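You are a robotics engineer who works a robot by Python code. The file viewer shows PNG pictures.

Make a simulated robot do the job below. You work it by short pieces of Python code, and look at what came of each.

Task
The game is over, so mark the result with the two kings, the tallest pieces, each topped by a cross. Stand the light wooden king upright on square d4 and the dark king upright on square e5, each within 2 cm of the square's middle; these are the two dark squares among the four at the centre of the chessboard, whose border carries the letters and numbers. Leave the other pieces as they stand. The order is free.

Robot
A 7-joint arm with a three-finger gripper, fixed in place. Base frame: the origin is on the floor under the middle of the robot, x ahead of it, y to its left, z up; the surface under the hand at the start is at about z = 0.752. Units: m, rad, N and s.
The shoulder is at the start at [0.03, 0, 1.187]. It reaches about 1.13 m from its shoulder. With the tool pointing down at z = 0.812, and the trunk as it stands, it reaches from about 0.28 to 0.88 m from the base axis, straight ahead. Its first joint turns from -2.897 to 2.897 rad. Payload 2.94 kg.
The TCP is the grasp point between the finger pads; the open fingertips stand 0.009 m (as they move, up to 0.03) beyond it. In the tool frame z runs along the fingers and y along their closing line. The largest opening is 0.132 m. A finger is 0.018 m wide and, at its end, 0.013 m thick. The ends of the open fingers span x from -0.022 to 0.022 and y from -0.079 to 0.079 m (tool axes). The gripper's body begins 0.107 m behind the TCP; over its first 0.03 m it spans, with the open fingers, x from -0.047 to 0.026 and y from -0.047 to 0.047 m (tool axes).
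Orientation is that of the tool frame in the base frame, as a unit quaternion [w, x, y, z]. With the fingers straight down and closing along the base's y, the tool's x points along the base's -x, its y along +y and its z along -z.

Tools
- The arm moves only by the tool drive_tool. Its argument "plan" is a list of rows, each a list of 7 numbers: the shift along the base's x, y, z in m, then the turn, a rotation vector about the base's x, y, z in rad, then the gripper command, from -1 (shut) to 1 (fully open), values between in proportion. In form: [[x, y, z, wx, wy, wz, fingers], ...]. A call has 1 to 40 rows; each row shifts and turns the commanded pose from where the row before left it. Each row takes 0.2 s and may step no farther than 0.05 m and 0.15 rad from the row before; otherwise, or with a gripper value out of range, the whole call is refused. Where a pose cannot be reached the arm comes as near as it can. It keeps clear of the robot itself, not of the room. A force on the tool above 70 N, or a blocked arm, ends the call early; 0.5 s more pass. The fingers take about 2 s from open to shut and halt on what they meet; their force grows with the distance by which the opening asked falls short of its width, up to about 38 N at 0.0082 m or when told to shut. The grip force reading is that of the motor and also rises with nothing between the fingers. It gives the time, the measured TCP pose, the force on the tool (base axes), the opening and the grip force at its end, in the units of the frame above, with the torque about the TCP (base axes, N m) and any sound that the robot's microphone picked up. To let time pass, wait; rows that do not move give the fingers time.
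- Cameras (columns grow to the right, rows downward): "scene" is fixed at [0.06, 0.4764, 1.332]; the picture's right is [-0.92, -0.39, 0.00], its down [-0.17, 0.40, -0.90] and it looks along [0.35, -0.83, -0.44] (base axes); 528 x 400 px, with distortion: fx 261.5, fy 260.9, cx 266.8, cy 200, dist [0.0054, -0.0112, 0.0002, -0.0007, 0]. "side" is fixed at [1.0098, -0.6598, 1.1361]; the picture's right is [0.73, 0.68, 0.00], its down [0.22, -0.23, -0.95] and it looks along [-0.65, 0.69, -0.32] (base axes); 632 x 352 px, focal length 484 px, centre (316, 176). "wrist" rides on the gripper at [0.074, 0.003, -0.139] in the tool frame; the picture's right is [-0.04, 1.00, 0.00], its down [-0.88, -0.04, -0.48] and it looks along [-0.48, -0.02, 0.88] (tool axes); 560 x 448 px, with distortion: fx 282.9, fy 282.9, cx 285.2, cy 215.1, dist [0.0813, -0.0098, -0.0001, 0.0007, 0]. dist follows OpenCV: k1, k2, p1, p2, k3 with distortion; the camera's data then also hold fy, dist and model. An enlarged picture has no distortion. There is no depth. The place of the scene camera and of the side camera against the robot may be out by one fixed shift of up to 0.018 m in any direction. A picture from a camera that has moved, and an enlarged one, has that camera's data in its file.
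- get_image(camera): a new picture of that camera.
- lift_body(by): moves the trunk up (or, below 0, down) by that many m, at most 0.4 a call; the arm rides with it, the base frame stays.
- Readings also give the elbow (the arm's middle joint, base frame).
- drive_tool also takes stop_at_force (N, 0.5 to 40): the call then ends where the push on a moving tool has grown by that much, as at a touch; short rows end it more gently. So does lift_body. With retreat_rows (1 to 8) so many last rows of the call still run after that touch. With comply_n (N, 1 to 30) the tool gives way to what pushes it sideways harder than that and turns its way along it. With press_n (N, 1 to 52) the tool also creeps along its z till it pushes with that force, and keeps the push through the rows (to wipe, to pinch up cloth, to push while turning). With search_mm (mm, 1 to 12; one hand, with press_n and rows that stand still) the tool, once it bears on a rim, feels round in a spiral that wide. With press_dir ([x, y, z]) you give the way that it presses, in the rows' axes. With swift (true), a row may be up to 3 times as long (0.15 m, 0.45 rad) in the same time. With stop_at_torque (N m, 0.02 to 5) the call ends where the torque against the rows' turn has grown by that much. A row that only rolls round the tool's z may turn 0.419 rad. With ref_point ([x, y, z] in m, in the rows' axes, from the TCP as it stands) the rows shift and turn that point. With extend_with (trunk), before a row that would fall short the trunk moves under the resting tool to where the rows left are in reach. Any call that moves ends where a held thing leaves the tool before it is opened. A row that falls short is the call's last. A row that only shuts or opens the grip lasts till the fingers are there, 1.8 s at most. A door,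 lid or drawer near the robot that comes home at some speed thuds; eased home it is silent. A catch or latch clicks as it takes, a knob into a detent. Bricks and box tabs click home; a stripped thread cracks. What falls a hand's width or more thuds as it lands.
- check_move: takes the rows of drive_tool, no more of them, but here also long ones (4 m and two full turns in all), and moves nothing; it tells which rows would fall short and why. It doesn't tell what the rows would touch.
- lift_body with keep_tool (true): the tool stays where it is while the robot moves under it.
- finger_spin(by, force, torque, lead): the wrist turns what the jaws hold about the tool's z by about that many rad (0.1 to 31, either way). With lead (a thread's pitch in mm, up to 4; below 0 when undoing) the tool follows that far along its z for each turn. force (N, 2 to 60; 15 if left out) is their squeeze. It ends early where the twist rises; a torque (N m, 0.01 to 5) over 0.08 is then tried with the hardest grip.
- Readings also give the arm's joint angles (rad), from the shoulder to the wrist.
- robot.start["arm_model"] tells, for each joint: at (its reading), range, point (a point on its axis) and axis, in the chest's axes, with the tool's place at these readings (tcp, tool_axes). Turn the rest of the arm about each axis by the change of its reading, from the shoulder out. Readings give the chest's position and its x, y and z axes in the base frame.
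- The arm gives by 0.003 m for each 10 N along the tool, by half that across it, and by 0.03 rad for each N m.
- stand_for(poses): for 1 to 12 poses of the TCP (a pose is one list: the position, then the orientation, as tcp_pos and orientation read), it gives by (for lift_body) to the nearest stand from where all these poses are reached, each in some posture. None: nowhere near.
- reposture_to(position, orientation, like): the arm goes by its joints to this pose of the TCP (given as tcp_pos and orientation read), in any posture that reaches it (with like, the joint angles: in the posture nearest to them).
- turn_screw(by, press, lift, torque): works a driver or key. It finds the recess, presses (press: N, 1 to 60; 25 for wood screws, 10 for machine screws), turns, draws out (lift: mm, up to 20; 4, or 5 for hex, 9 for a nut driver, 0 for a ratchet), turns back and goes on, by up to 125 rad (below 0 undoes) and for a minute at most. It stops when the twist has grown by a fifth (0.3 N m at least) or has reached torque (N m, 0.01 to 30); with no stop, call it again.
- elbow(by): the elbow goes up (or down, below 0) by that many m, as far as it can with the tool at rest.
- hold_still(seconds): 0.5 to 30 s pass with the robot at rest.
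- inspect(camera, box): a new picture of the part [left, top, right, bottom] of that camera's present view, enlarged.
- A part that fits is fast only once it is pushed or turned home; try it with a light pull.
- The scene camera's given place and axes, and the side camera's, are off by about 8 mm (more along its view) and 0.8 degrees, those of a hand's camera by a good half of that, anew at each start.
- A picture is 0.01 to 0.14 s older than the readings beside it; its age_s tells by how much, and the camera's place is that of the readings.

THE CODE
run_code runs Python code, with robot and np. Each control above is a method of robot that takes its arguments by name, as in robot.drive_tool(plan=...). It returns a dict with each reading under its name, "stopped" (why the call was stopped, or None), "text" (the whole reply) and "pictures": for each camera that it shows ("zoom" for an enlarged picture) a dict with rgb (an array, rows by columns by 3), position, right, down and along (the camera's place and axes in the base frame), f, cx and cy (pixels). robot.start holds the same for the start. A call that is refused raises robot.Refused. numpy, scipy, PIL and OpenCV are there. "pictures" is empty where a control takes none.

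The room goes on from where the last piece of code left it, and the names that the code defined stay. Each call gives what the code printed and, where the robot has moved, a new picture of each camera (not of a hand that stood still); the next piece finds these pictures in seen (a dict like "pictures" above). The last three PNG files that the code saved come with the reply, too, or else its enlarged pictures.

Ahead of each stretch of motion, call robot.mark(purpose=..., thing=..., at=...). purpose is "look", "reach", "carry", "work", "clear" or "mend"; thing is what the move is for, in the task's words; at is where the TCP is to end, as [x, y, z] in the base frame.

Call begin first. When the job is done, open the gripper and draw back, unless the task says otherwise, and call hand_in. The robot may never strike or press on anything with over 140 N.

Request:
begin()

```text
The code runs in /workdir/runs/start0.
t: 0.0
tcp_pos: [0.4524, 0.2344, 1.0268]
orientation: [-0.001, -0.001, 1.0, -0.001]
ft_force: [0.1, 0.2, 0.0]
torque: [0.0, 0.03, 0.01]
opening: 0.1318
grasp_force: 0.1
joint angles: [-0.508, -0.014, 0.644, 1.744, 0.0, 0.764, 0.508]
elbow: [0.1711, 0.0791, 1.5671]
trunk travel left (down, up): [-0.251, 0.289]
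chest position: [0.0048, 0.0029, 1.1866]
chest axes: [[1.0, -0.0002, -0.0034], [0.0002, 1.0, -0.0025], [0.0034, 0.0025, 1.0]]
at 0 s; pictures: scene, wrist, side
```

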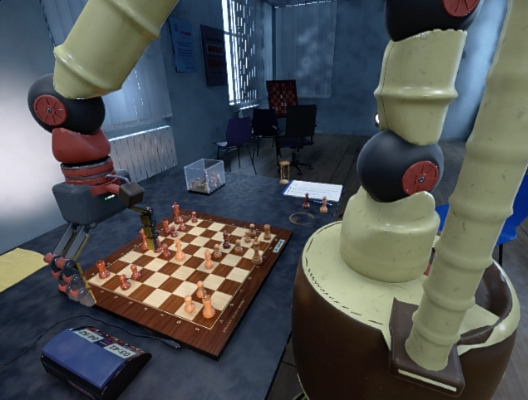

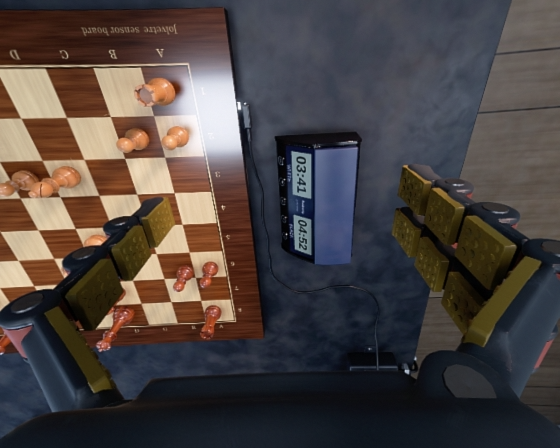

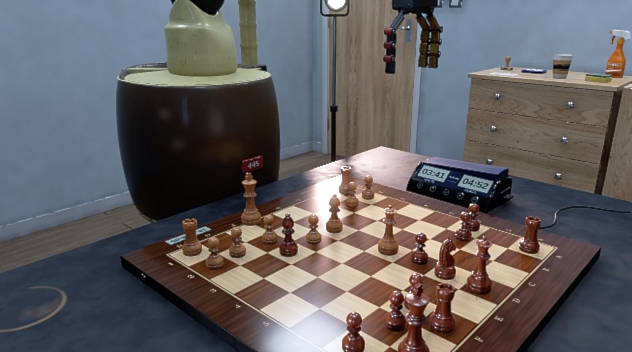

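```python
from PIL import Image
print(robot.start.keys())
for k,v in robot.start['pictures'].items():
    print(k,{a:b for a,b in v.items() if a!='rgb'})
print(robot.start['arm_model'])
def save(p,name,s=1):
    im=Image.fromarray(p['rgb'])
    if s!=1: im=im.resize((im.width*s,im.height*s),Image.LANCZOS)
    im.save(name)
z1=robot.inspect(camera='side',box=[110,140,370,352])['pictures']['zoom']
z2=robot.inspect(camera='side',box=[320,140,610,352])['pictures']['zoom']
z3=robot.inspect(camera='scene',box=[70,185,300,365])['pictures']['zoom']
for i,z in enumerate([z1,z2,z3]):
    print(z['rgb'].shape,{a:b for a,b in z.items() if a!='rgb'})
    save(z,f'z{i}.png')
```

```text
dict_keys(['stopped', 'text', 't', 'tcp_pos', 'orientation', 'ft_force', 'torque', 'opening', 'grasp_force', 'joint angles', 'elbow', 'trunk travel left (down, up)', 'chest position', 'chest axes', 'pictures', 'arm_model'])
scene {'position': array([0.06  , 0.4764, 1.332 ]), 'right': array([-0.921 , -0.3894,  0.    ]), 'down': array([-0.1702,  0.4025, -0.8995]), 'along': array([ 0.3503, -0.8284, -0.437 ]), 'f': 261.5, 'cx': 266.8, 'cy': 200.0, 'fy': 260.9, 'dist': array([ 0.0054, -0.0112,  0.0002, -0.0007,  0.    ]), 'model': 'radial', 'age_s': 0.035}
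wrist {'position': array([0.3782, 0.2392, 1.1667]), 'right': array([ 0.0443,  0.999 , -0.0029]), 'down': array([ 0.8797, -0.0377,  0.4741]), 'along': array([ 0.4735, -0.0236, -0.8805]), 'f': 282.9, 'cx': 285.2, 'cy': 215.1, 'fy': 282.9, 'dist': array([ 0.0813, -0.0098, -0.0001,  0.0007,  0.    ]), 'model': 'radial', 'age_s': 0.046}
side {'position': array([ 1.0098, -0.6598,  1.1361]), 'right': array([0.7328, 0.6804, 0.    ]), 'down': array([ 0.2167, -0.2334, -0.9479]), 'along': array([-0.645 ,  0.6947, -0.3185]), 'f': 483.6, 'cx': 316.0, 'cy': 176.0, 'age_s': 0.019}
{'at': [-0.50737, -0.01414, 0.6442, 1.74446, 0.00017, 0.76428, 0.50737], 'range': [[-2.86234, 2.86234], [-1.46608, 2.05949], [-0.45379, 1.65806], [0.03491, 2.56563], [-2.86234, 2.86234], [-2.00713, 2.00713], [-3.00197, 3.00197]], 'point': [[0.0266, -0.0026, -0.1768], [0.026, -0.003, 0.0012], [0.0225, -0.0051, 0.2247], [0.1665, 0.0748, 0.3816], [0.273, 0.1341, 0.3158], [0.4439, 0.2293, 0.1145], [0.4443, 0.2295, 0.0445]], 'axis': [[0.0034, 0.0025, -1.0], [-0.4859, 0.874, 0.0006], [-0.4859, 0.874, 0.0006], [-0.4859, 0.874, 0.0006], [0.609, 0.339, -0.7171], [-0.4857, 0.8741, 0.0007], [0.0057, 0.004, -1.0]], 'slides': [False, False, False, False, False, False, False], 'tcp': [0.4455, 0.2303, -0.1534], 'tool_axes': [[-1.0, 0.0002, -0.0057], [0.0002, 1.0, 0.004], [0.0057, 0.004, -1.0]]}
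(352, 632, 3) {'position': array([ 1.0098, -0.6598,  1.1361]), 'right': array([0.7328, 0.6804, 0.    ]), 'down': array([ 0.2167, -0.2334, -0.9479]), 'along': array([-0.645 ,  0.6947, -0.3185]), 'f': 802.9, 'cx': 442.2, 'cy': 59.8, 'age_s': 0.019}
(352, 632, 3) {'position': array([ 1.0098, -0.6598,  1.1361]), 'right': array([0.7328, 0.6804, 0.    ]), 'down': array([ 0.2167, -0.2334, -0.9479]), 'along': array([-0.645 ,  0.6947, -0.3185]), 'f': 802.9, 'cx': 107.3, 'cy': 59.8, 'age_s': 0.019}
(399, 528, 3) {'position': array([0.06  , 0.4764, 1.332 ]), 'right': array([-0.921 , -0.3894,  0.    ]), 'down': array([-0.1702,  0.4025, -0.8995]), 'along': array([ 0.3503, -0.8284, -0.437 ]), 'f': 576.7, 'cx': 445.0, 'cy': 33.1, 'age_s': 0.035}
at 0 s; pictures: z0.png, z1.png, z2.png
```

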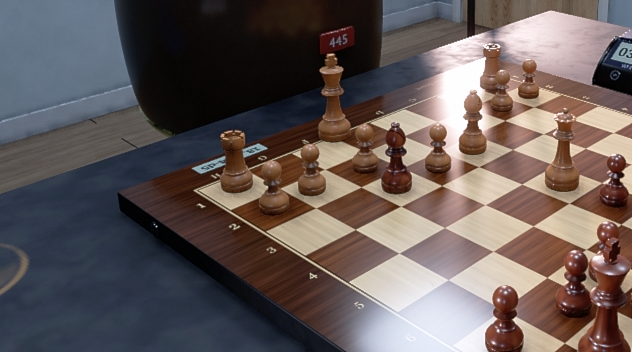

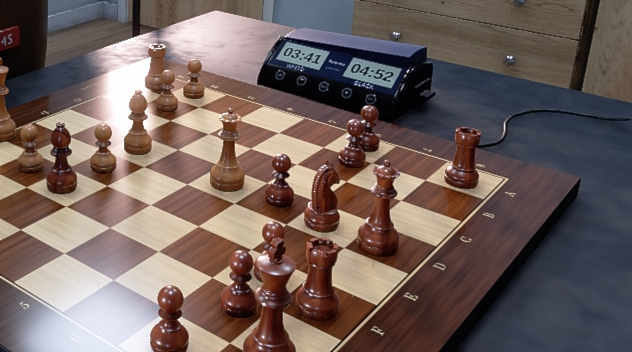

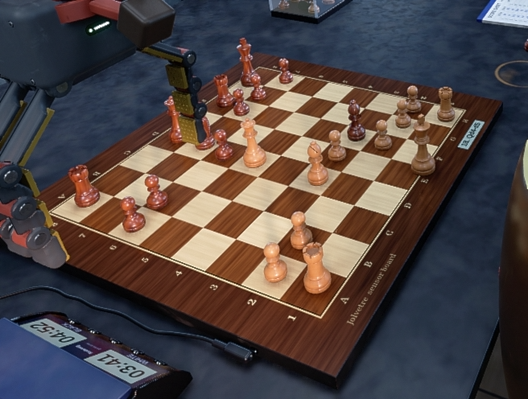

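```python
Z={}
def zoom(cam,box,name,s=2):
    z=robot.inspect(camera=cam,box=box)['pictures']['zoom']
    Z[name]=z; save(z,name+'.png',s); print(name,z['rgb'].shape,z['f'],z['cx'],z['cy']); return z
zoom('side',[195,165,305,235],'s_wk')
zoom('side',[340,262,490,352],'s_bk')
zoom('wrist',[0,0,280,360],'w0')
```

```text
s_wk (352, 632, 3) 2431.6 647.9 55.3
s_bk (352, 632, 3) 1891.2 -71.2 -336.4
w0 (445, 560, 3) 361.3 358.1 263.8
at 0 s; pictures: s_wk.png, s_bk.png, w0.png
```

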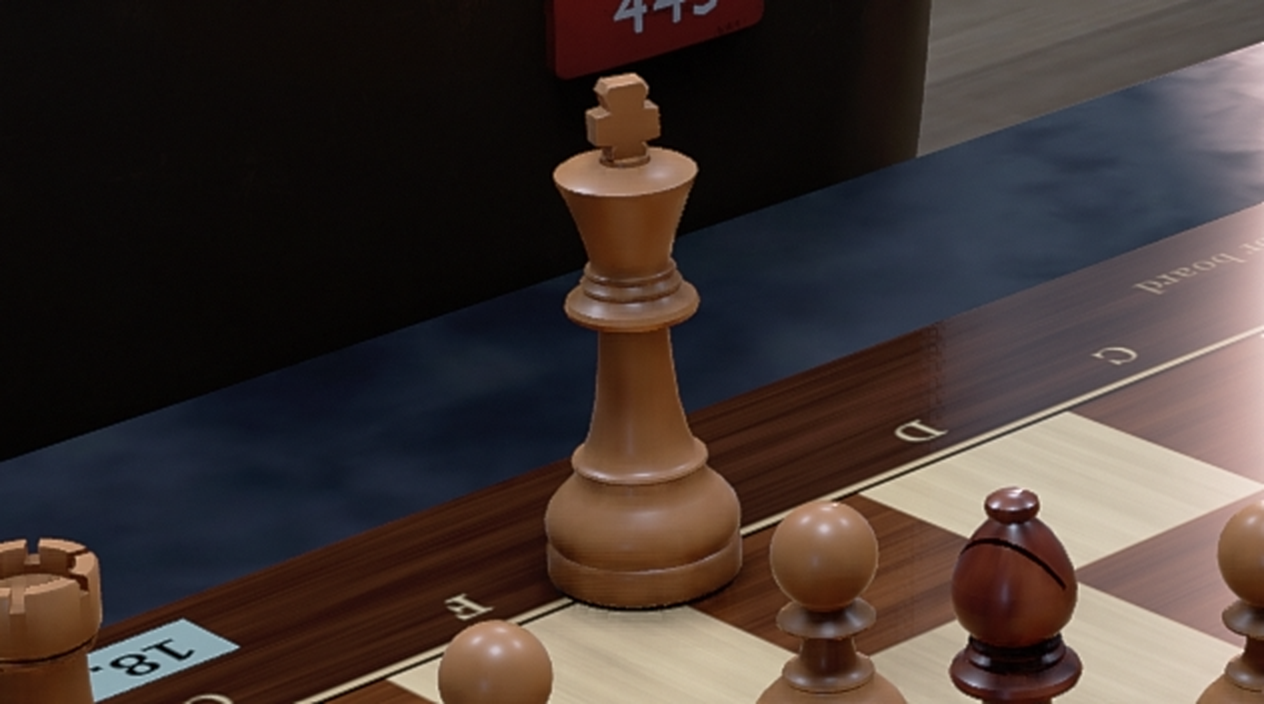

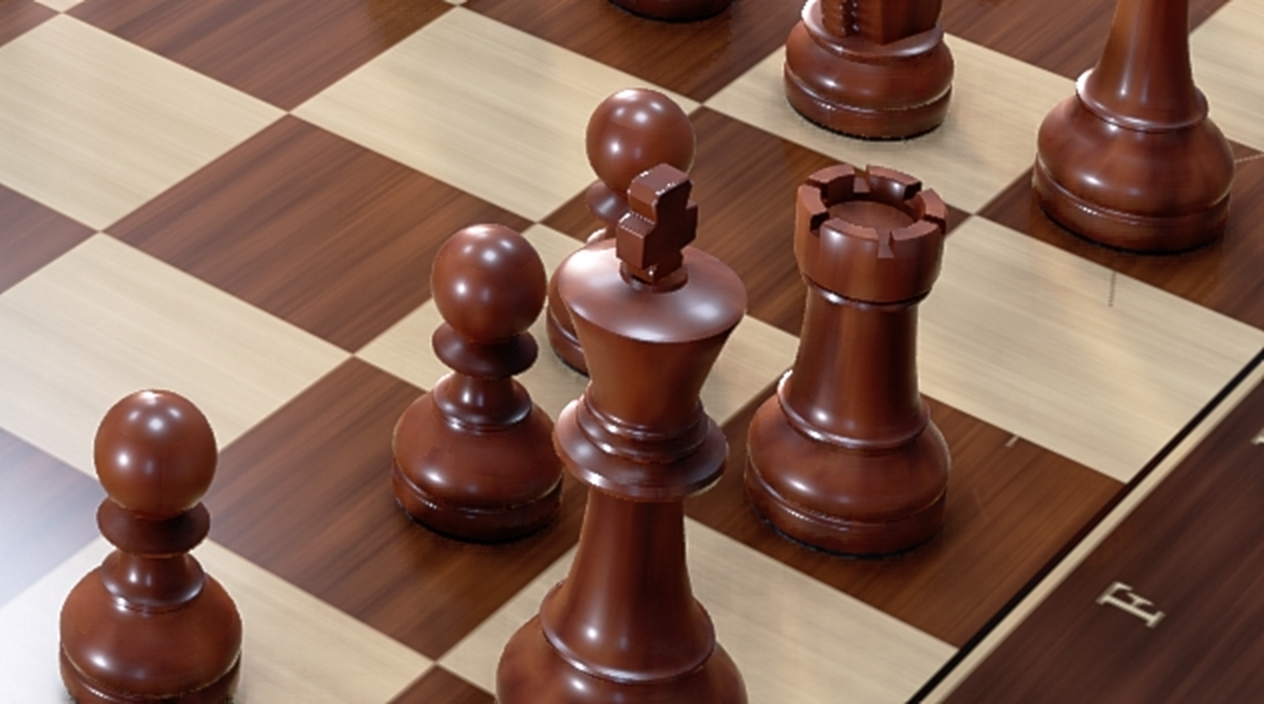

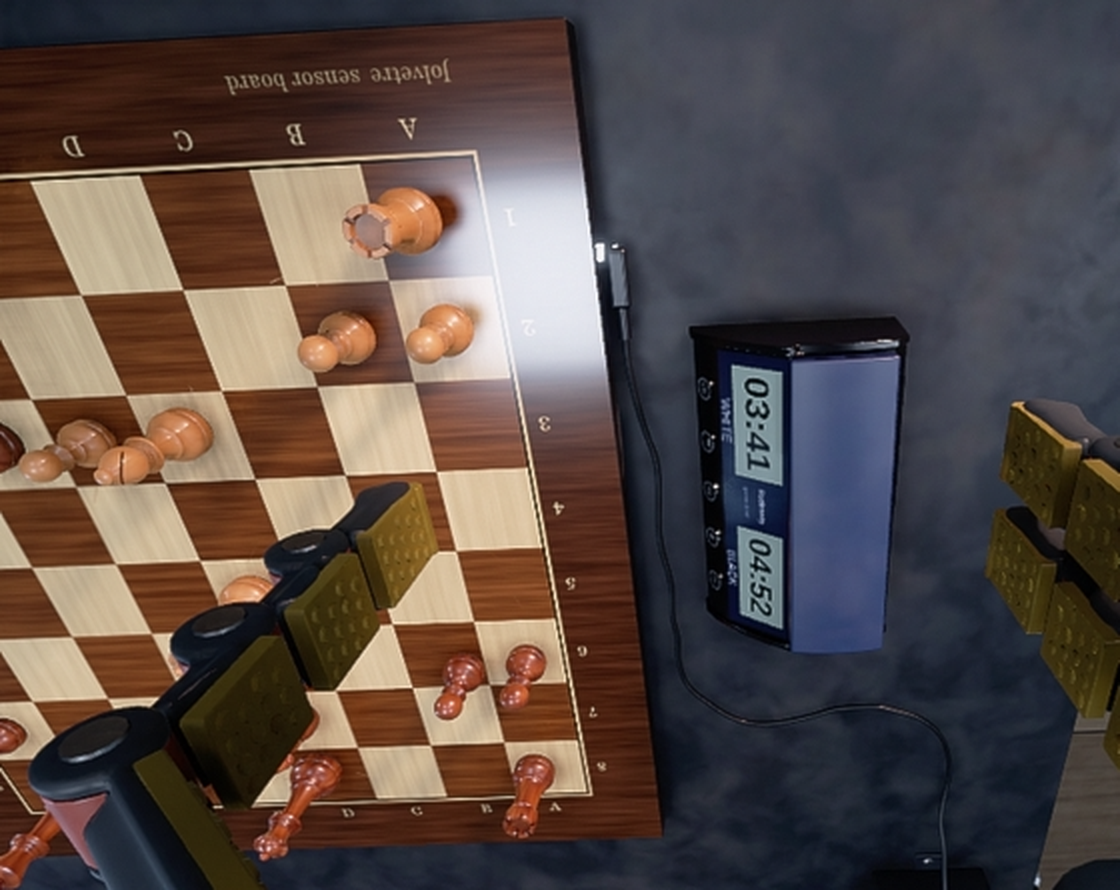

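```python
import cv2
from PIL import ImageDraw
def grid_refine(z,pts,scale=1,win=5,name=None,tol=1.0):
    uv=np.array([p[0] for p in pts],float); px=(np.array([p[1] for p in pts],float)+0.5)/scale-0.5
    H,_=cv2.findHomography(uv,px)
    g=cv2.cvtColor(z['rgb'],cv2.COLOR_RGB2GRAY); gf=cv2.GaussianBlur(g.astype(np.float32),(0,0),0.8)
    h,w=g.shape
    P=lambda q:cv2.perspectiveTransform(np.array(q,float).reshape(-1,1,2),H).reshape(-1,2)
    for it in range(3):
        U=[];X=[]
        for u in range(1,8):
            for v in range(1,8):
                p=P([[u,v]])[0]
                if not(win+3<p[0]<w-win-3 and win+3<p[1]<h-win-3): continue
                ok=True
                for d in (0.1,0.2):
                    q=P([[u+d,v+d],[u-d,v-d],[u+d,v-d],[u-d,v+d]])
                    if (q<0).any() or (q[:,0]>w-1).any() or (q[:,1]>h-1).any(): ok=False;break
                    val=[cv2.getRectSubPix(gf,(1,1),tuple(map(float,a)))[0,0] for a in q]
                    dk,lt=(val[:2],val[2:]) if (u+v)%2==0 else (val[2:],val[:2])
                    if min(lt)-max(dk)<35 or abs(lt[0]-lt[1])>30 or abs(dk[0]-dk[1])>35: ok=False
                if not ok: continue
                c=cv2.cornerSubPix(gf,np.array([[p]],np.float32),(win,win),(-1,-1),(3,50,0.001))[0,0]
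                if np.linalg.norm(c-p)<(4 if it==0 else 2): U.append([u,v]);X.append(c)
        U=np.array(U,float);X=np.array(X,float)
        H,m=cv2.findHomography(U,X,cv2.RANSAC,tol)
        m=m.ravel()>0
    U=U[m];X=X[m]
    print(len(U),'rms',np.sqrt(((P(U)-X)**2).sum(1).mean()))
    if name:
        im=Image.fromarray(z['rgb']).resize((w*2,h*2),Image.LANCZOS);d=ImageDraw.Draw(im)
        for a,b in zip(U,X):
            x,y=(b+0.5)*2; d.ellipse([x-3,y-3,x+3,y+3],outline='lime'); d.text((x+4,y),f'{int(a[0])},{int(a[1])}',fill='cyan')
        im.save(name)
    return U,X,H
Gw=grid_refine(Z['w0'],[((1,1),(388,281)),((4,1),(80,295)),((1,3),(436,472)),((3,3),(256,480)),((1,7),(503,741)),((2,7),(431,744))],2,4,'gw.png')
zoom('side',[130,130,570,352],'s_all')
zoom('scene',[85,200,290,335],'c_all')
```

```text
22 rms 0.1359275731676611
s_all (352, 632, 3) 694.6 267.2 99.2
c_all (399, 528, 3) 673.2 468.0 25.3
at 0 s; pictures: gw.png, s_all.png, c_all.png
```

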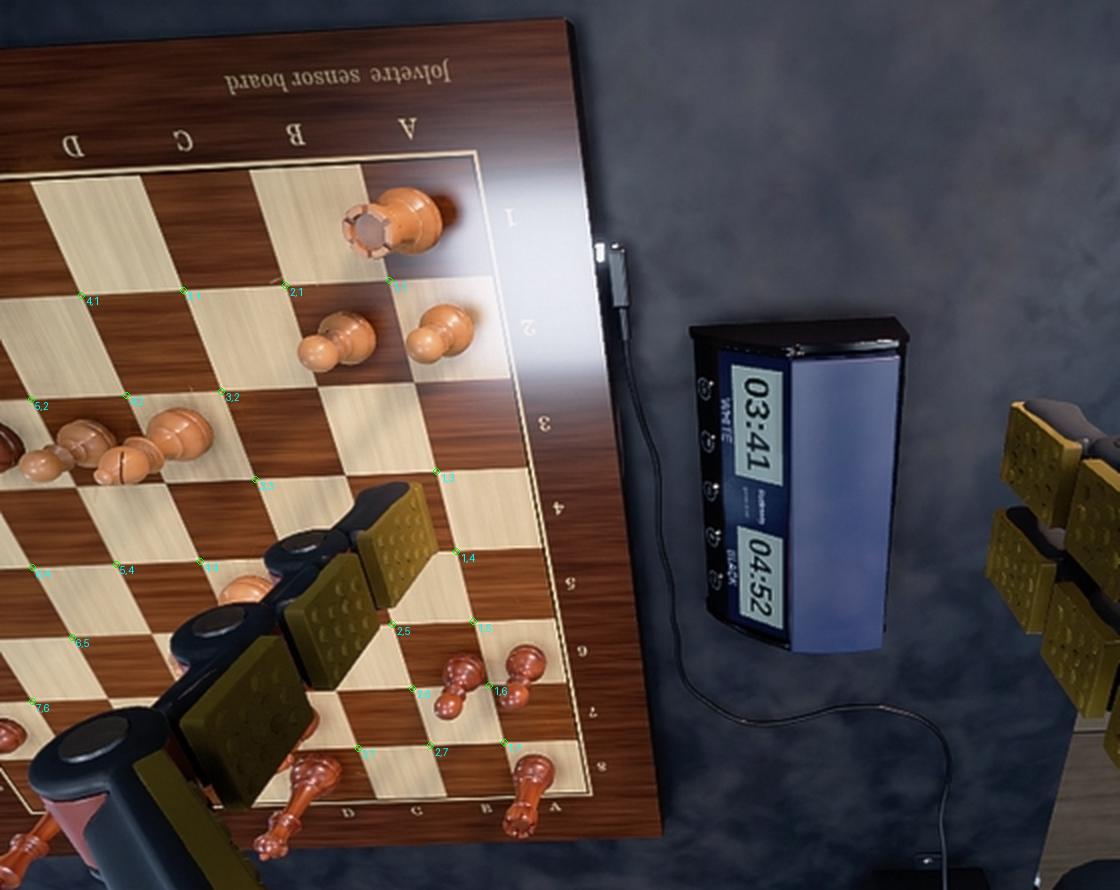

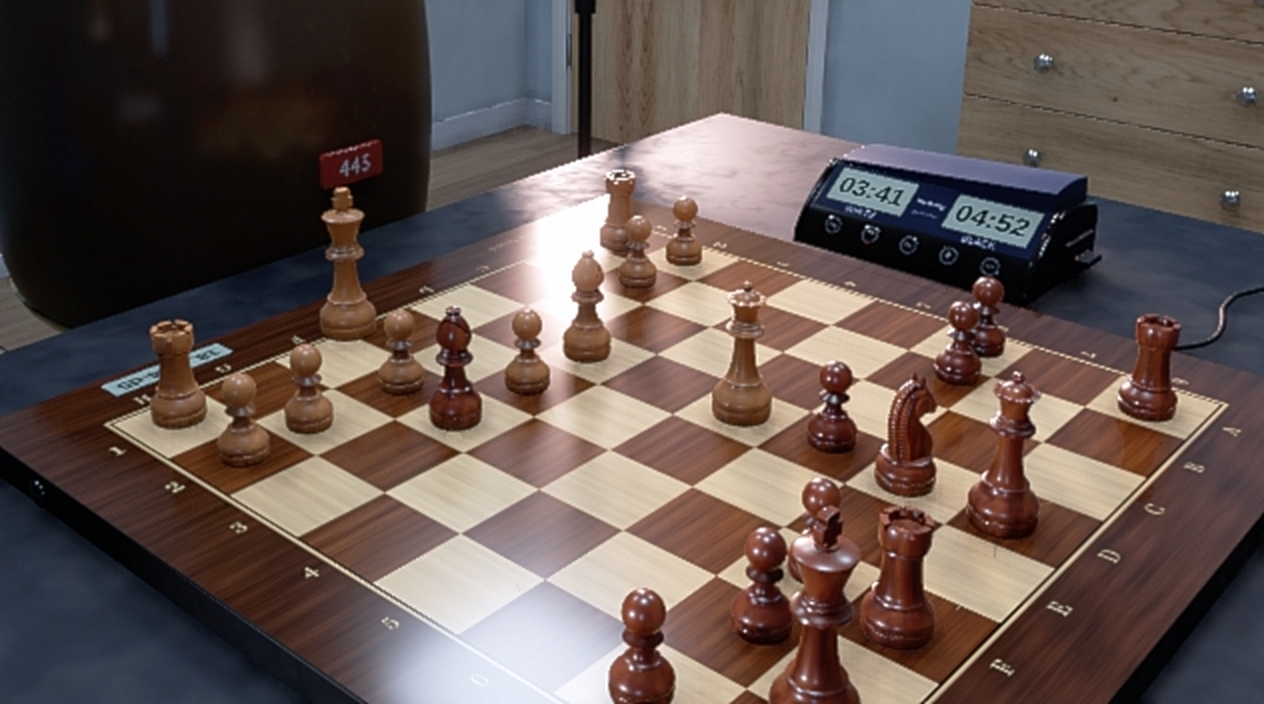

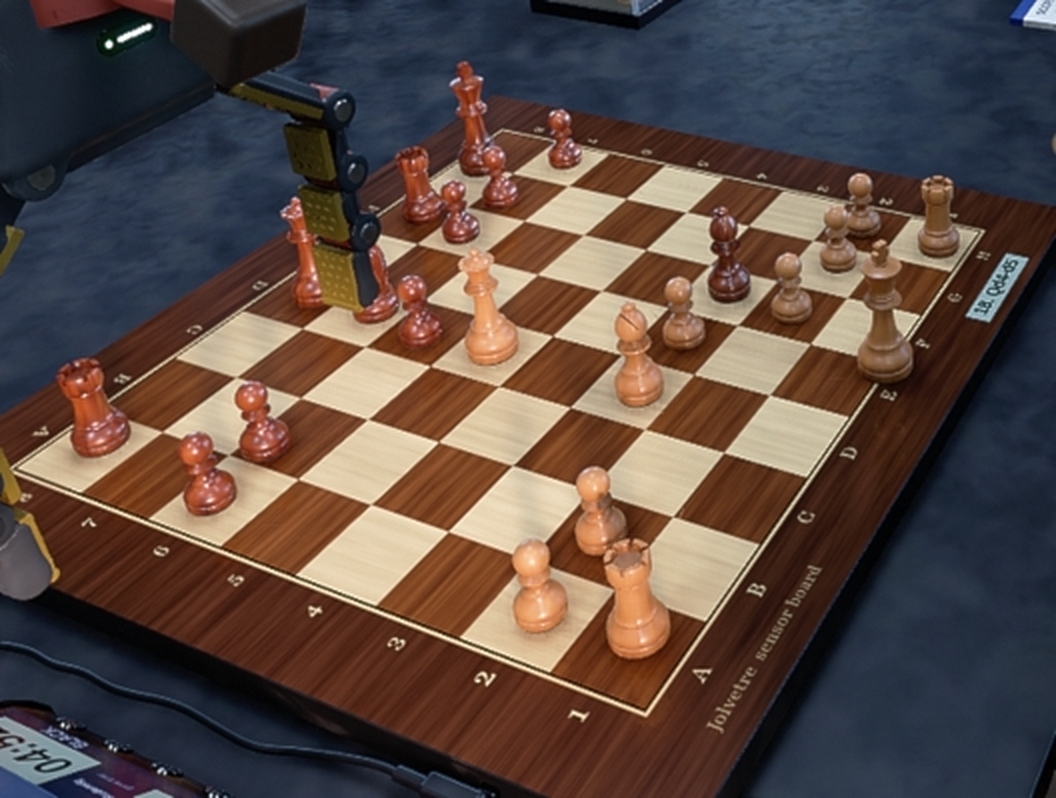

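```python
Gs=grid_refine(Z['s_all'],[((7,3),(386,492)),((7,4),(461,533)),((7,5),(545,579)),((5,4),(610,449)),((5,5),(693,486)),((4,4),(674,413)),((8,2),(232,494)),((1,4),(828,325))],2,4,'gs.png')
Gc=grid_refine(Z['c_all'],[((1,3),(449,530)),((1,5),(299,478)),((3,3),(570,407)),((3,1),(725,452)),((4,1),(770,396)),((5,4),(603,292)),((6,5),(586,235))],2,4,'gc.png')
from scipy.optimize import least_squares
from scipy.spatial.transform import Rotation as Rot
def camR(z):
    R=np.array([z['right'],z['down'],z['along']]).T
    u,s,vt=np.linalg.svd(R); return u@vt
def cam(z,c):
    R=camR(z); return np.array(z['position'])+R@c[:3], R@Rot.from_rotvec(c[3:6]).as_matrix()
def proj(z,c,P):
    p,R=cam(z,c); q=(np.atleast_2d(P)-p)@R
    return np.c_[z['f']*q[:,0]/q[:,2]+z['cx'],z['f']*q[:,1]/q[:,2]+z['cy']]
def bp(b,U):
    U=np.atleast_2d(U).astype(float); x,y,zz,th,s=b
    ev=np.array([np.cos(th),np.sin(th),0]); eu=np.array([np.sin(th),-np.cos(th),0])
    return np.array([x,y,zz])+s*((U[:,0:1]-4)*eu+(U[:,1:2]-4)*ev)
OFF=0.5
obs=[('wrist',Z['w0'],Gw),('side',Z['s_all'],Gs),('scene',Z['c_all'],Gc)]
idx={'wrist':5,'side':11,'scene':17}
def res(p):
    r=[]
    for n,z,G in obs:
        r+=list(((proj(z,p[idx[n]:idx[n]+6],bp(p[:5],G[0]))-(G[1]+OFF))/0.25).ravel())
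    for n,i in idx.items():
        k=0.55 if n=='wrist' else 1
        r+=list(p[i:i+3]/(k*np.array([.005,.005,.008])*(1 if n=='wrist' else 1.5)))+list(p[i+3:i+6]/(k*0.009))
    return np.array(r)
p0=np.r_[0.6,-0.1,0.77,0,0.055,np.zeros(18)]
sol=least_squares(res,p0,x_scale=0.01); PP=sol.x
np.set_printoptions(precision=4,suppress=True,linewidth=150)
print(PP[:5],PP[5:].reshape(3,6),sol.cost,len(sol.fun),np.sqrt(np.diag(np.linalg.inv(sol.jac.T@sol.jac)))[:5])
```

```text
15 rms 0.20938787951759558
29 rms 0.149126133640433
[ 0.5992 -0.1012  0.7712 -0.0012  0.0551] [[-0.0002 -0.0013 -0.0033 -0.0013  0.0034  0.0035]
 [ 0.0046 -0.0001 -0.009  -0.007  -0.0039  0.001 ]
 [-0.0068  0.0034  0.0115  0.0102 -0.0056  0.0207]] 20.453358972961578 150 [0.0035 0.0038 0.0047 0.0034 0.0005]
at 0 s; pictures: gs.png, gc.png
```

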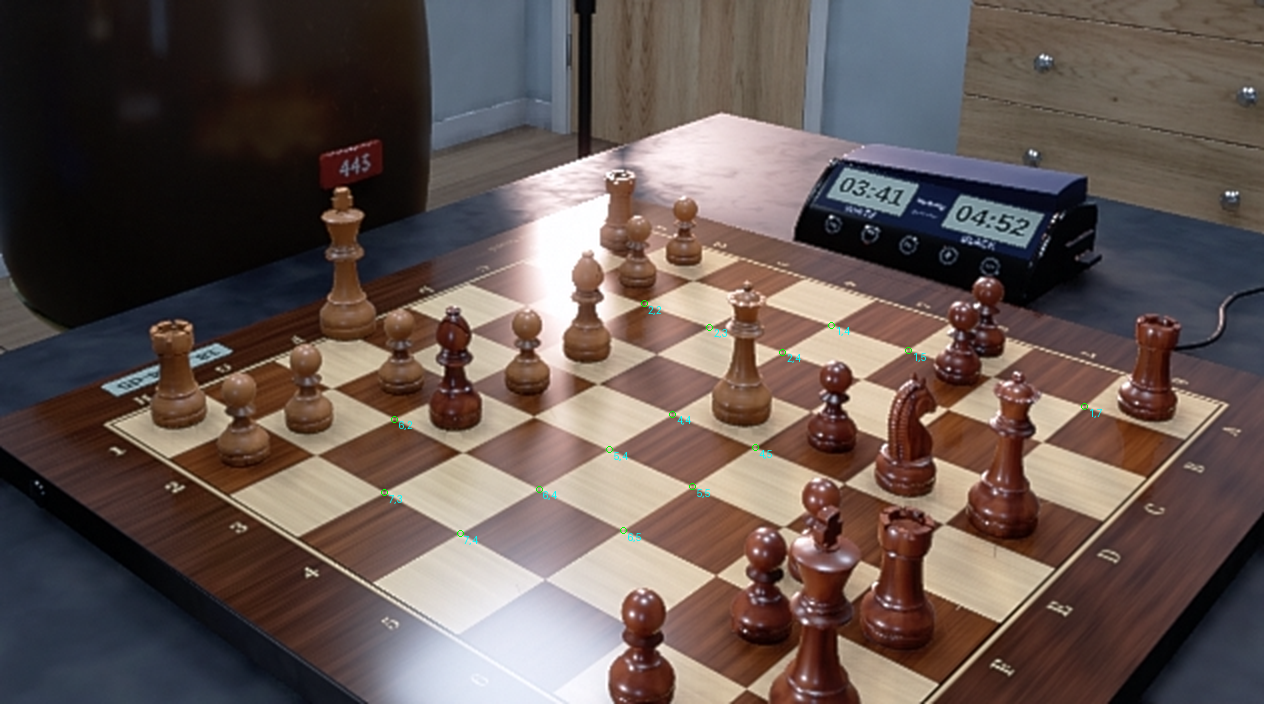

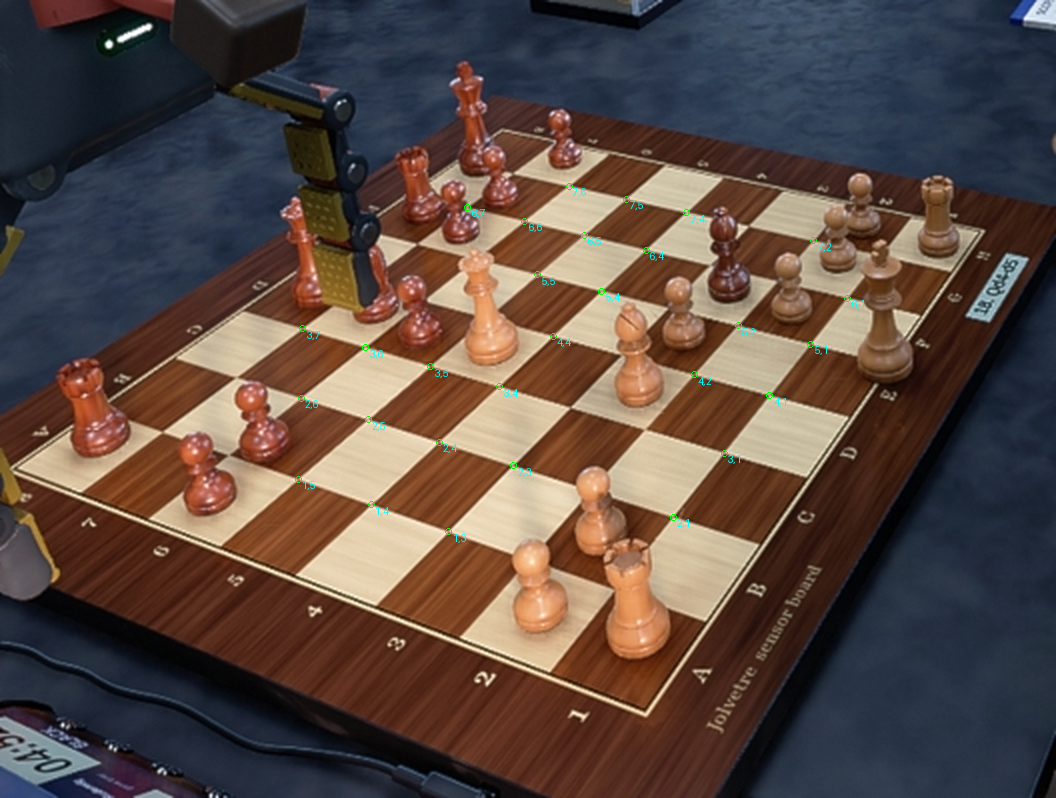

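```python
def C(n): return PP[idx[n]:idx[n]+6]
def ray(z,n,px,s=2):
    p,R=cam(z,C(n)); x,y=np.array(px,float)/s
    d=R@np.array([(x-z['cx'])/z['f'],(y-z['cy'])/z['f'],1]); return p,d/np.linalg.norm(d)
def tri(rays):
    A=sum(np.eye(3)-np.outer(d,d) for p,d in rays); b=sum((np.eye(3)-np.outer(d,d))@p for p,d in rays)
    X=np.linalg.solve(A,b); return X,max(np.linalg.norm(np.cross(X-p,d)) for p,d in rays)
tops={'wK':((341,189),(880,242)),'bK':((828,511),(464,64)),'wQ':((747,284),(475,250)),'wB':((588,252),(628,304)),'bB':((453,309),(720,209)),
'Pe3':((527,321),(678,290)),'Pf2':((399,322),(787,266)),'Pg2':((305,358),(836,216)),'Ph2':((238,389),(860,185)),'Rh1':((172,326),(937,182)),
'pd6':((835,376),(412,289)),'pf7':((821,496),(453,192)),'pg7':((765,548),(493,157)),'ph7':((642,610),(559,120)),'rf8':((905,519),(411,154)),'qd8':((1017,374),(295,199)),
'Ra1':((620,175),(627,553)),'Pa2':((685,208),(531,556)),'Pb2':((638,227),(593,482)),'pa6':((988,291),(196,446)),'pb6':((962,315),(251,395)),'ra8':((1158,321),(79,370))}
PC={}
for k,(a,b) in tops.items():
    X,e=tri([ray(Z['s_all'],'side',a),ray(Z['c_all'],'scene',b)]); PC[k]=X; print(k,X,round(X[2]-PP[2],4),round(e,4))
print('d4',bp(PP[:5],[3.5,3.5]),'e5',bp(PP[:5],[4.5,4.5]))
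# king profile
def prof(z,n,axis,l,r):
    out=[]
    for px in (l,r):
        p,d=ray(z,n,px); h=np.r_[axis[:2]-p[:2],0]; h/=np.linalg.norm(h)
        t=((np.r_[axis[:2],0]-p)@h)/(d@h); out.append(p+t*d)
    m=(out[0]+out[1])/2
    return m,round(m[2]-PP[2],4),round(np.linalg.norm(out[0]-out[1]),4)
for nm,l,r in [('cross',(586,124),(660,120)),('crown',(553,175),(698,168)),('neck',(588,262),(672,258)),('collar',(565,305),(700,299)),('stem',(598,345),(670,342)),('ring',(572,460),(708,455)),('base',(545,525),(739,518)),('foot',(548,570),(742,562))]:
    print(nm,prof(Z['s_wk'],'side',PC['wK'],l,r))
for nm,l,r in [('crown',(556,286),(747,296)),('collar',(554,440),(728,452))]:
    print(nm,prof(Z['s_bk'],'side',PC['bK'],l,r))
zoom('side',[350,0,480,85],'s_hand')
zoom('scene',[20,150,190,320],'c_hand')
save(robot.start['pictures']['wrist'],'w.png',2)
```

```text
wK [ 0.378  -0.1524  0.8667] 0.0954 0.0
bK [ 0.7943 -0.2665  0.8657] 0.0944 0.0001
wQ [ 0.6264 -0.0752  0.8499] 0.0786 0.0001
wB [ 0.5121 -0.0747  0.8383] 0.0671 0.0
bB [ 0.5154 -0.1889  0.8386] 0.0673 0.0004
Pe3 [ 0.5142 -0.1296  0.8118] 0.0405 0.0004
Pf2 [ 0.4609 -0.1801  0.8114] 0.0402 0.0007
Pg2 [ 0.4584 -0.2469  0.8113] 0.0401 0.0001
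Ph2 [ 0.4614 -0.2928  0.8105] 0.0393 0.0003
Rh1 [ 0.3991 -0.291   0.8269] 0.0557 0.0002
pd6 [ 0.6806 -0.0686  0.8105] 0.0393 0.0002
pf7 [ 0.74   -0.1771  0.8102] 0.039 0.0002
pg7 [ 0.7457 -0.2294  0.8108] 0.0395 0.0004
ph7 [ 0.735  -0.2979  0.8107] 0.0395 0.0005
rf8 [ 0.7883 -0.191   0.8253] 0.0541 0.0005
qd8 [ 0.7828 -0.0805  0.8503] 0.0791 0.0005
Ra1 [0.4063 0.083  0.8257] 0.0545 0.0001
Pa2 [0.4601 0.091  0.811 ] 0.0398 0.0001
Pb2 [0.4614 0.0367 0.8116] 0.0404 0.0003
pa6 [0.6873 0.0944 0.8109] 0.0397 0.0
pb6 [0.693  0.0505 0.8111] 0.0398 0.0005
ra8 [0.7903 0.0831 0.8258] 0.0545 0.0002
d4 [[ 0.5717 -0.0736  0.7712]] e5 [[ 0.6267 -0.1288  0.7712]]
cross (array([ 0.3782, -0.1521,  0.8584]), np.float64(0.0872), np.float64(0.013))
crown (array([ 0.3782, -0.1521,  0.8492]), np.float64(0.0779), np.float64(0.0255))
neck (array([ 0.3782, -0.1521,  0.8324]), np.float64(0.0612), np.float64(0.0148))
collar (array([ 0.3782, -0.152 ,  0.8244]), np.float64(0.0531), np.float64(0.0239))
stem (array([ 0.3782, -0.1521,  0.8164]), np.float64(0.0452), np.float64(0.0128))
ring (array([ 0.3782, -0.1521,  0.7943]), np.float64(0.023), np.float64(0.0244))
base (array([ 0.3781, -0.1522,  0.7817]), np.float64(0.0104), np.float64(0.0349))
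foot (array([ 0.3782, -0.1521,  0.7728]), np.float64(0.0016), np.float64(0.035))
crown (array([ 0.7947, -0.2663,  0.8483]), np.float64(0.077), np.float64(0.0254))
collar (array([ 0.7949, -0.2662,  0.8235]), np.float64(0.0523), np.float64(0.0235))
s_hand (352, 632, 3) 2002.5 -94.0 728.8
c_hand (399, 528, 3) 609.1 634.6 117.2
at 0 s; pictures: s_hand.png, c_hand.png, w.png
```

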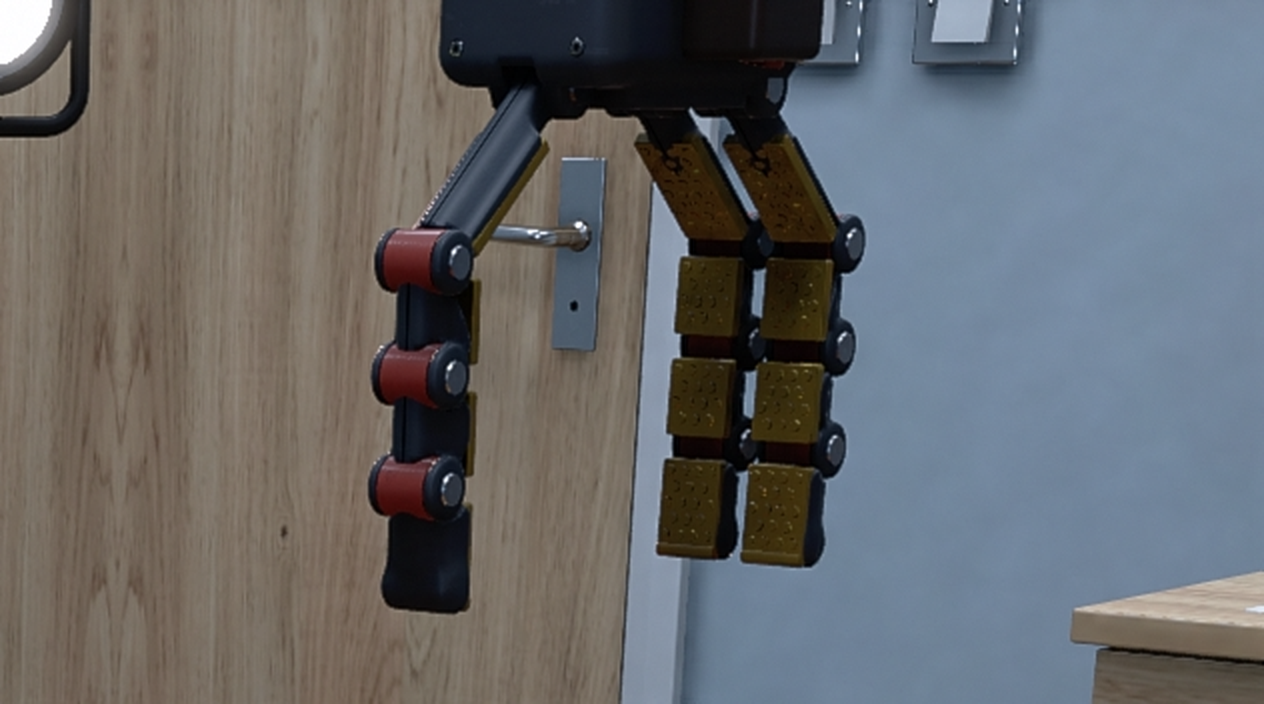

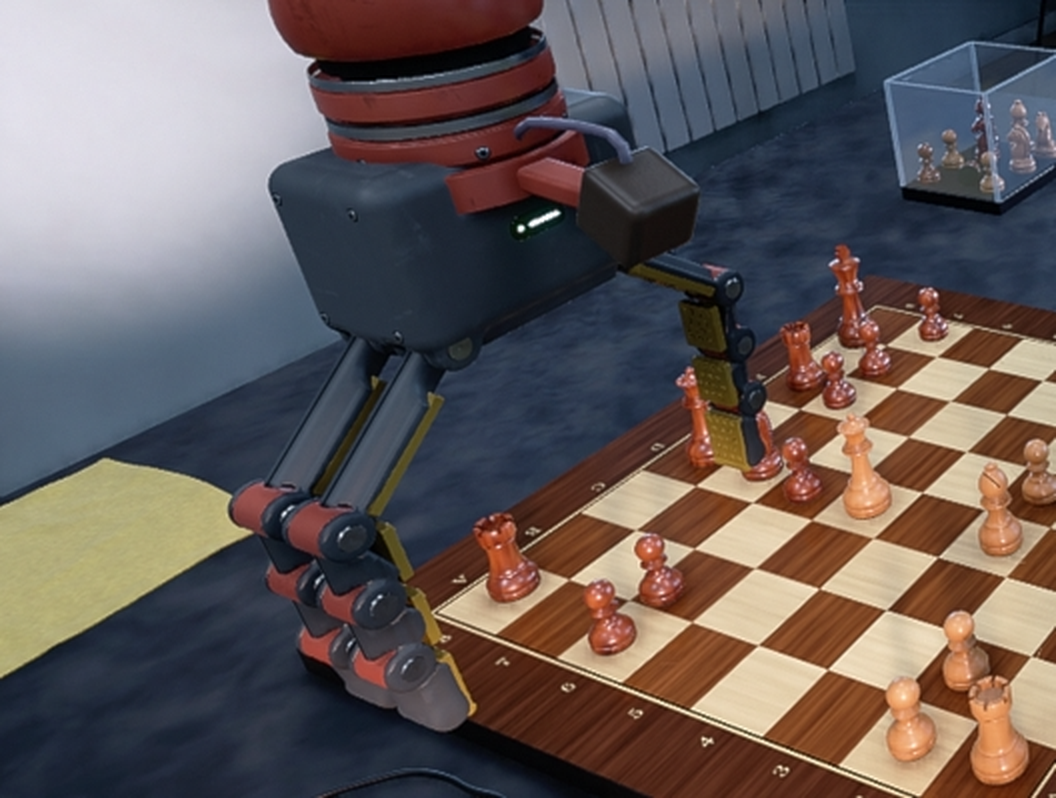

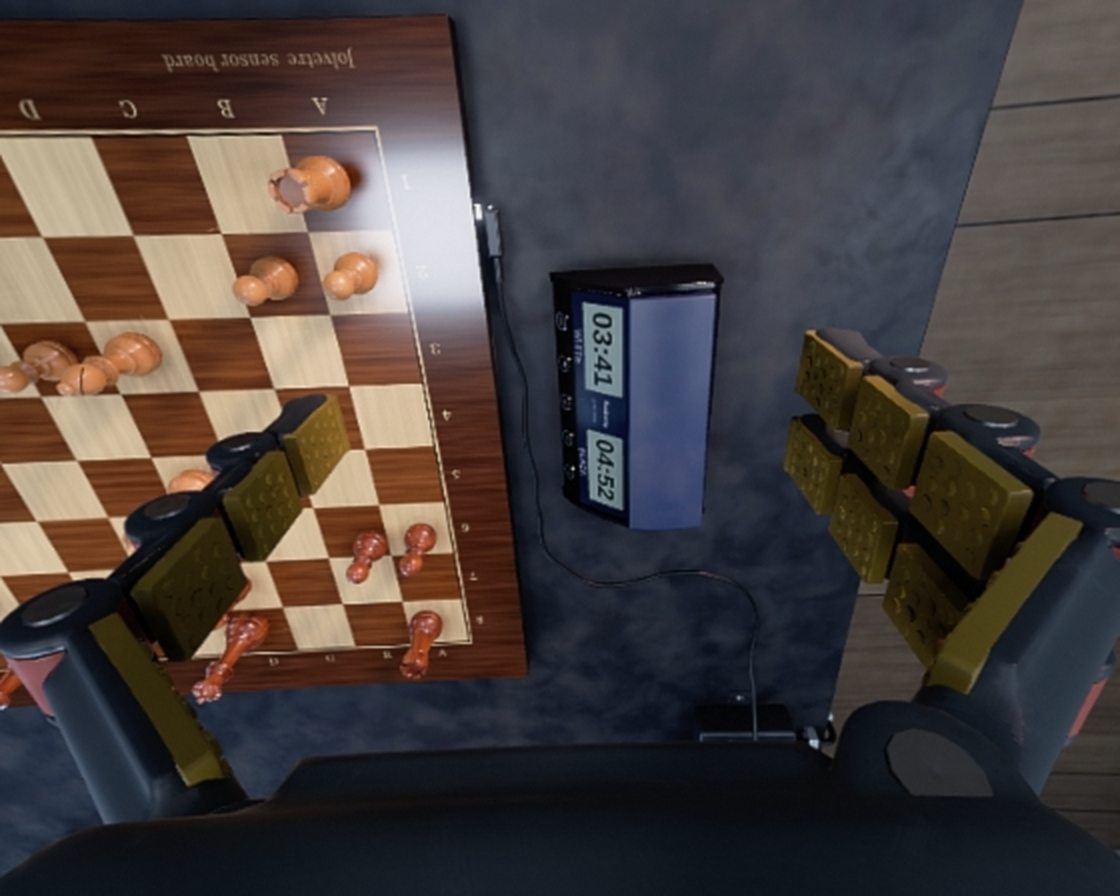

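```python
zoom('wrist',[125,185,200,255],'w_f1')
zoom('wrist',[370,155,470,265],'w_f2')
zoom('scene',[125,210,175,260],'c_f1')
def tool(r):
    q=r['orientation']; return np.array(r['tcp_pos']),Rot.from_quat([q[1],q[2],q[3],q[0]]).as_matrix()
T0=tool(robot.start); print(robot.start['orientation'],T0)
tp=np.array([[.009,-.066,.009],[-.009,-.066,.009],[.022,.066,.009],[.004,.066,.009],[-.004,.066,.009],[-.022,.066,.009]])
W=T0[0]+tp@T0[1].T
for n,k in [('wrist','w_f1'),('wrist','w_f2'),('scene','c_f1'),('side','s_hand'),('scene','c_hand')]:
    print(k,(2*proj(Z[k],C(n),W)).round(0).tolist())
```

```text
w_f1 (445, 560, 3) 1813.8 1053.1 191.4
w_f2 (445, 560, 3) 1157.9 -258.0 243.1
c_f1 (399, 528, 3) 2084.1 1193.1 -79.5
[-0.001, -0.001, 1.0, -0.001] (array([0.4524, 0.2344, 1.0268]), array([[-1.   , -0.002, -0.002],
       [-0.002,  1.   , -0.002],
       [ 0.002, -0.002, -1.   ]]))
w_f1 [[629.0, 185.0], [719.0, 522.0], [3564.0, -222.0], [3507.0, 154.0], [3484.0, 309.0], [3435.0, 633.0]]
w_f2 [[-1459.0, 360.0], [-1401.0, 575.0], [414.0, 100.0], [378.0, 340.0], [364.0, 439.0], [333.0, 646.0]]
c_f1 [[594.0, 647.0], [484.0, 616.0], [-317.0, 1450.0], [-444.0, 1398.0], [-500.0, 1375.0], [-621.0, 1325.0]]
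s_hand [[412.0, 600.0], [473.0, 606.0], [654.0, 552.0], [712.0, 557.0], [738.0, 560.0], [798.0, 565.0]]
c_hand [[746.0, 470.0], [713.0, 461.0], [479.0, 705.0], [442.0, 689.0], [426.0, 683.0], [390.0, 668.0]]
at 0 s; pictures: w_f1.png, w_f2.png, c_f1.png
```

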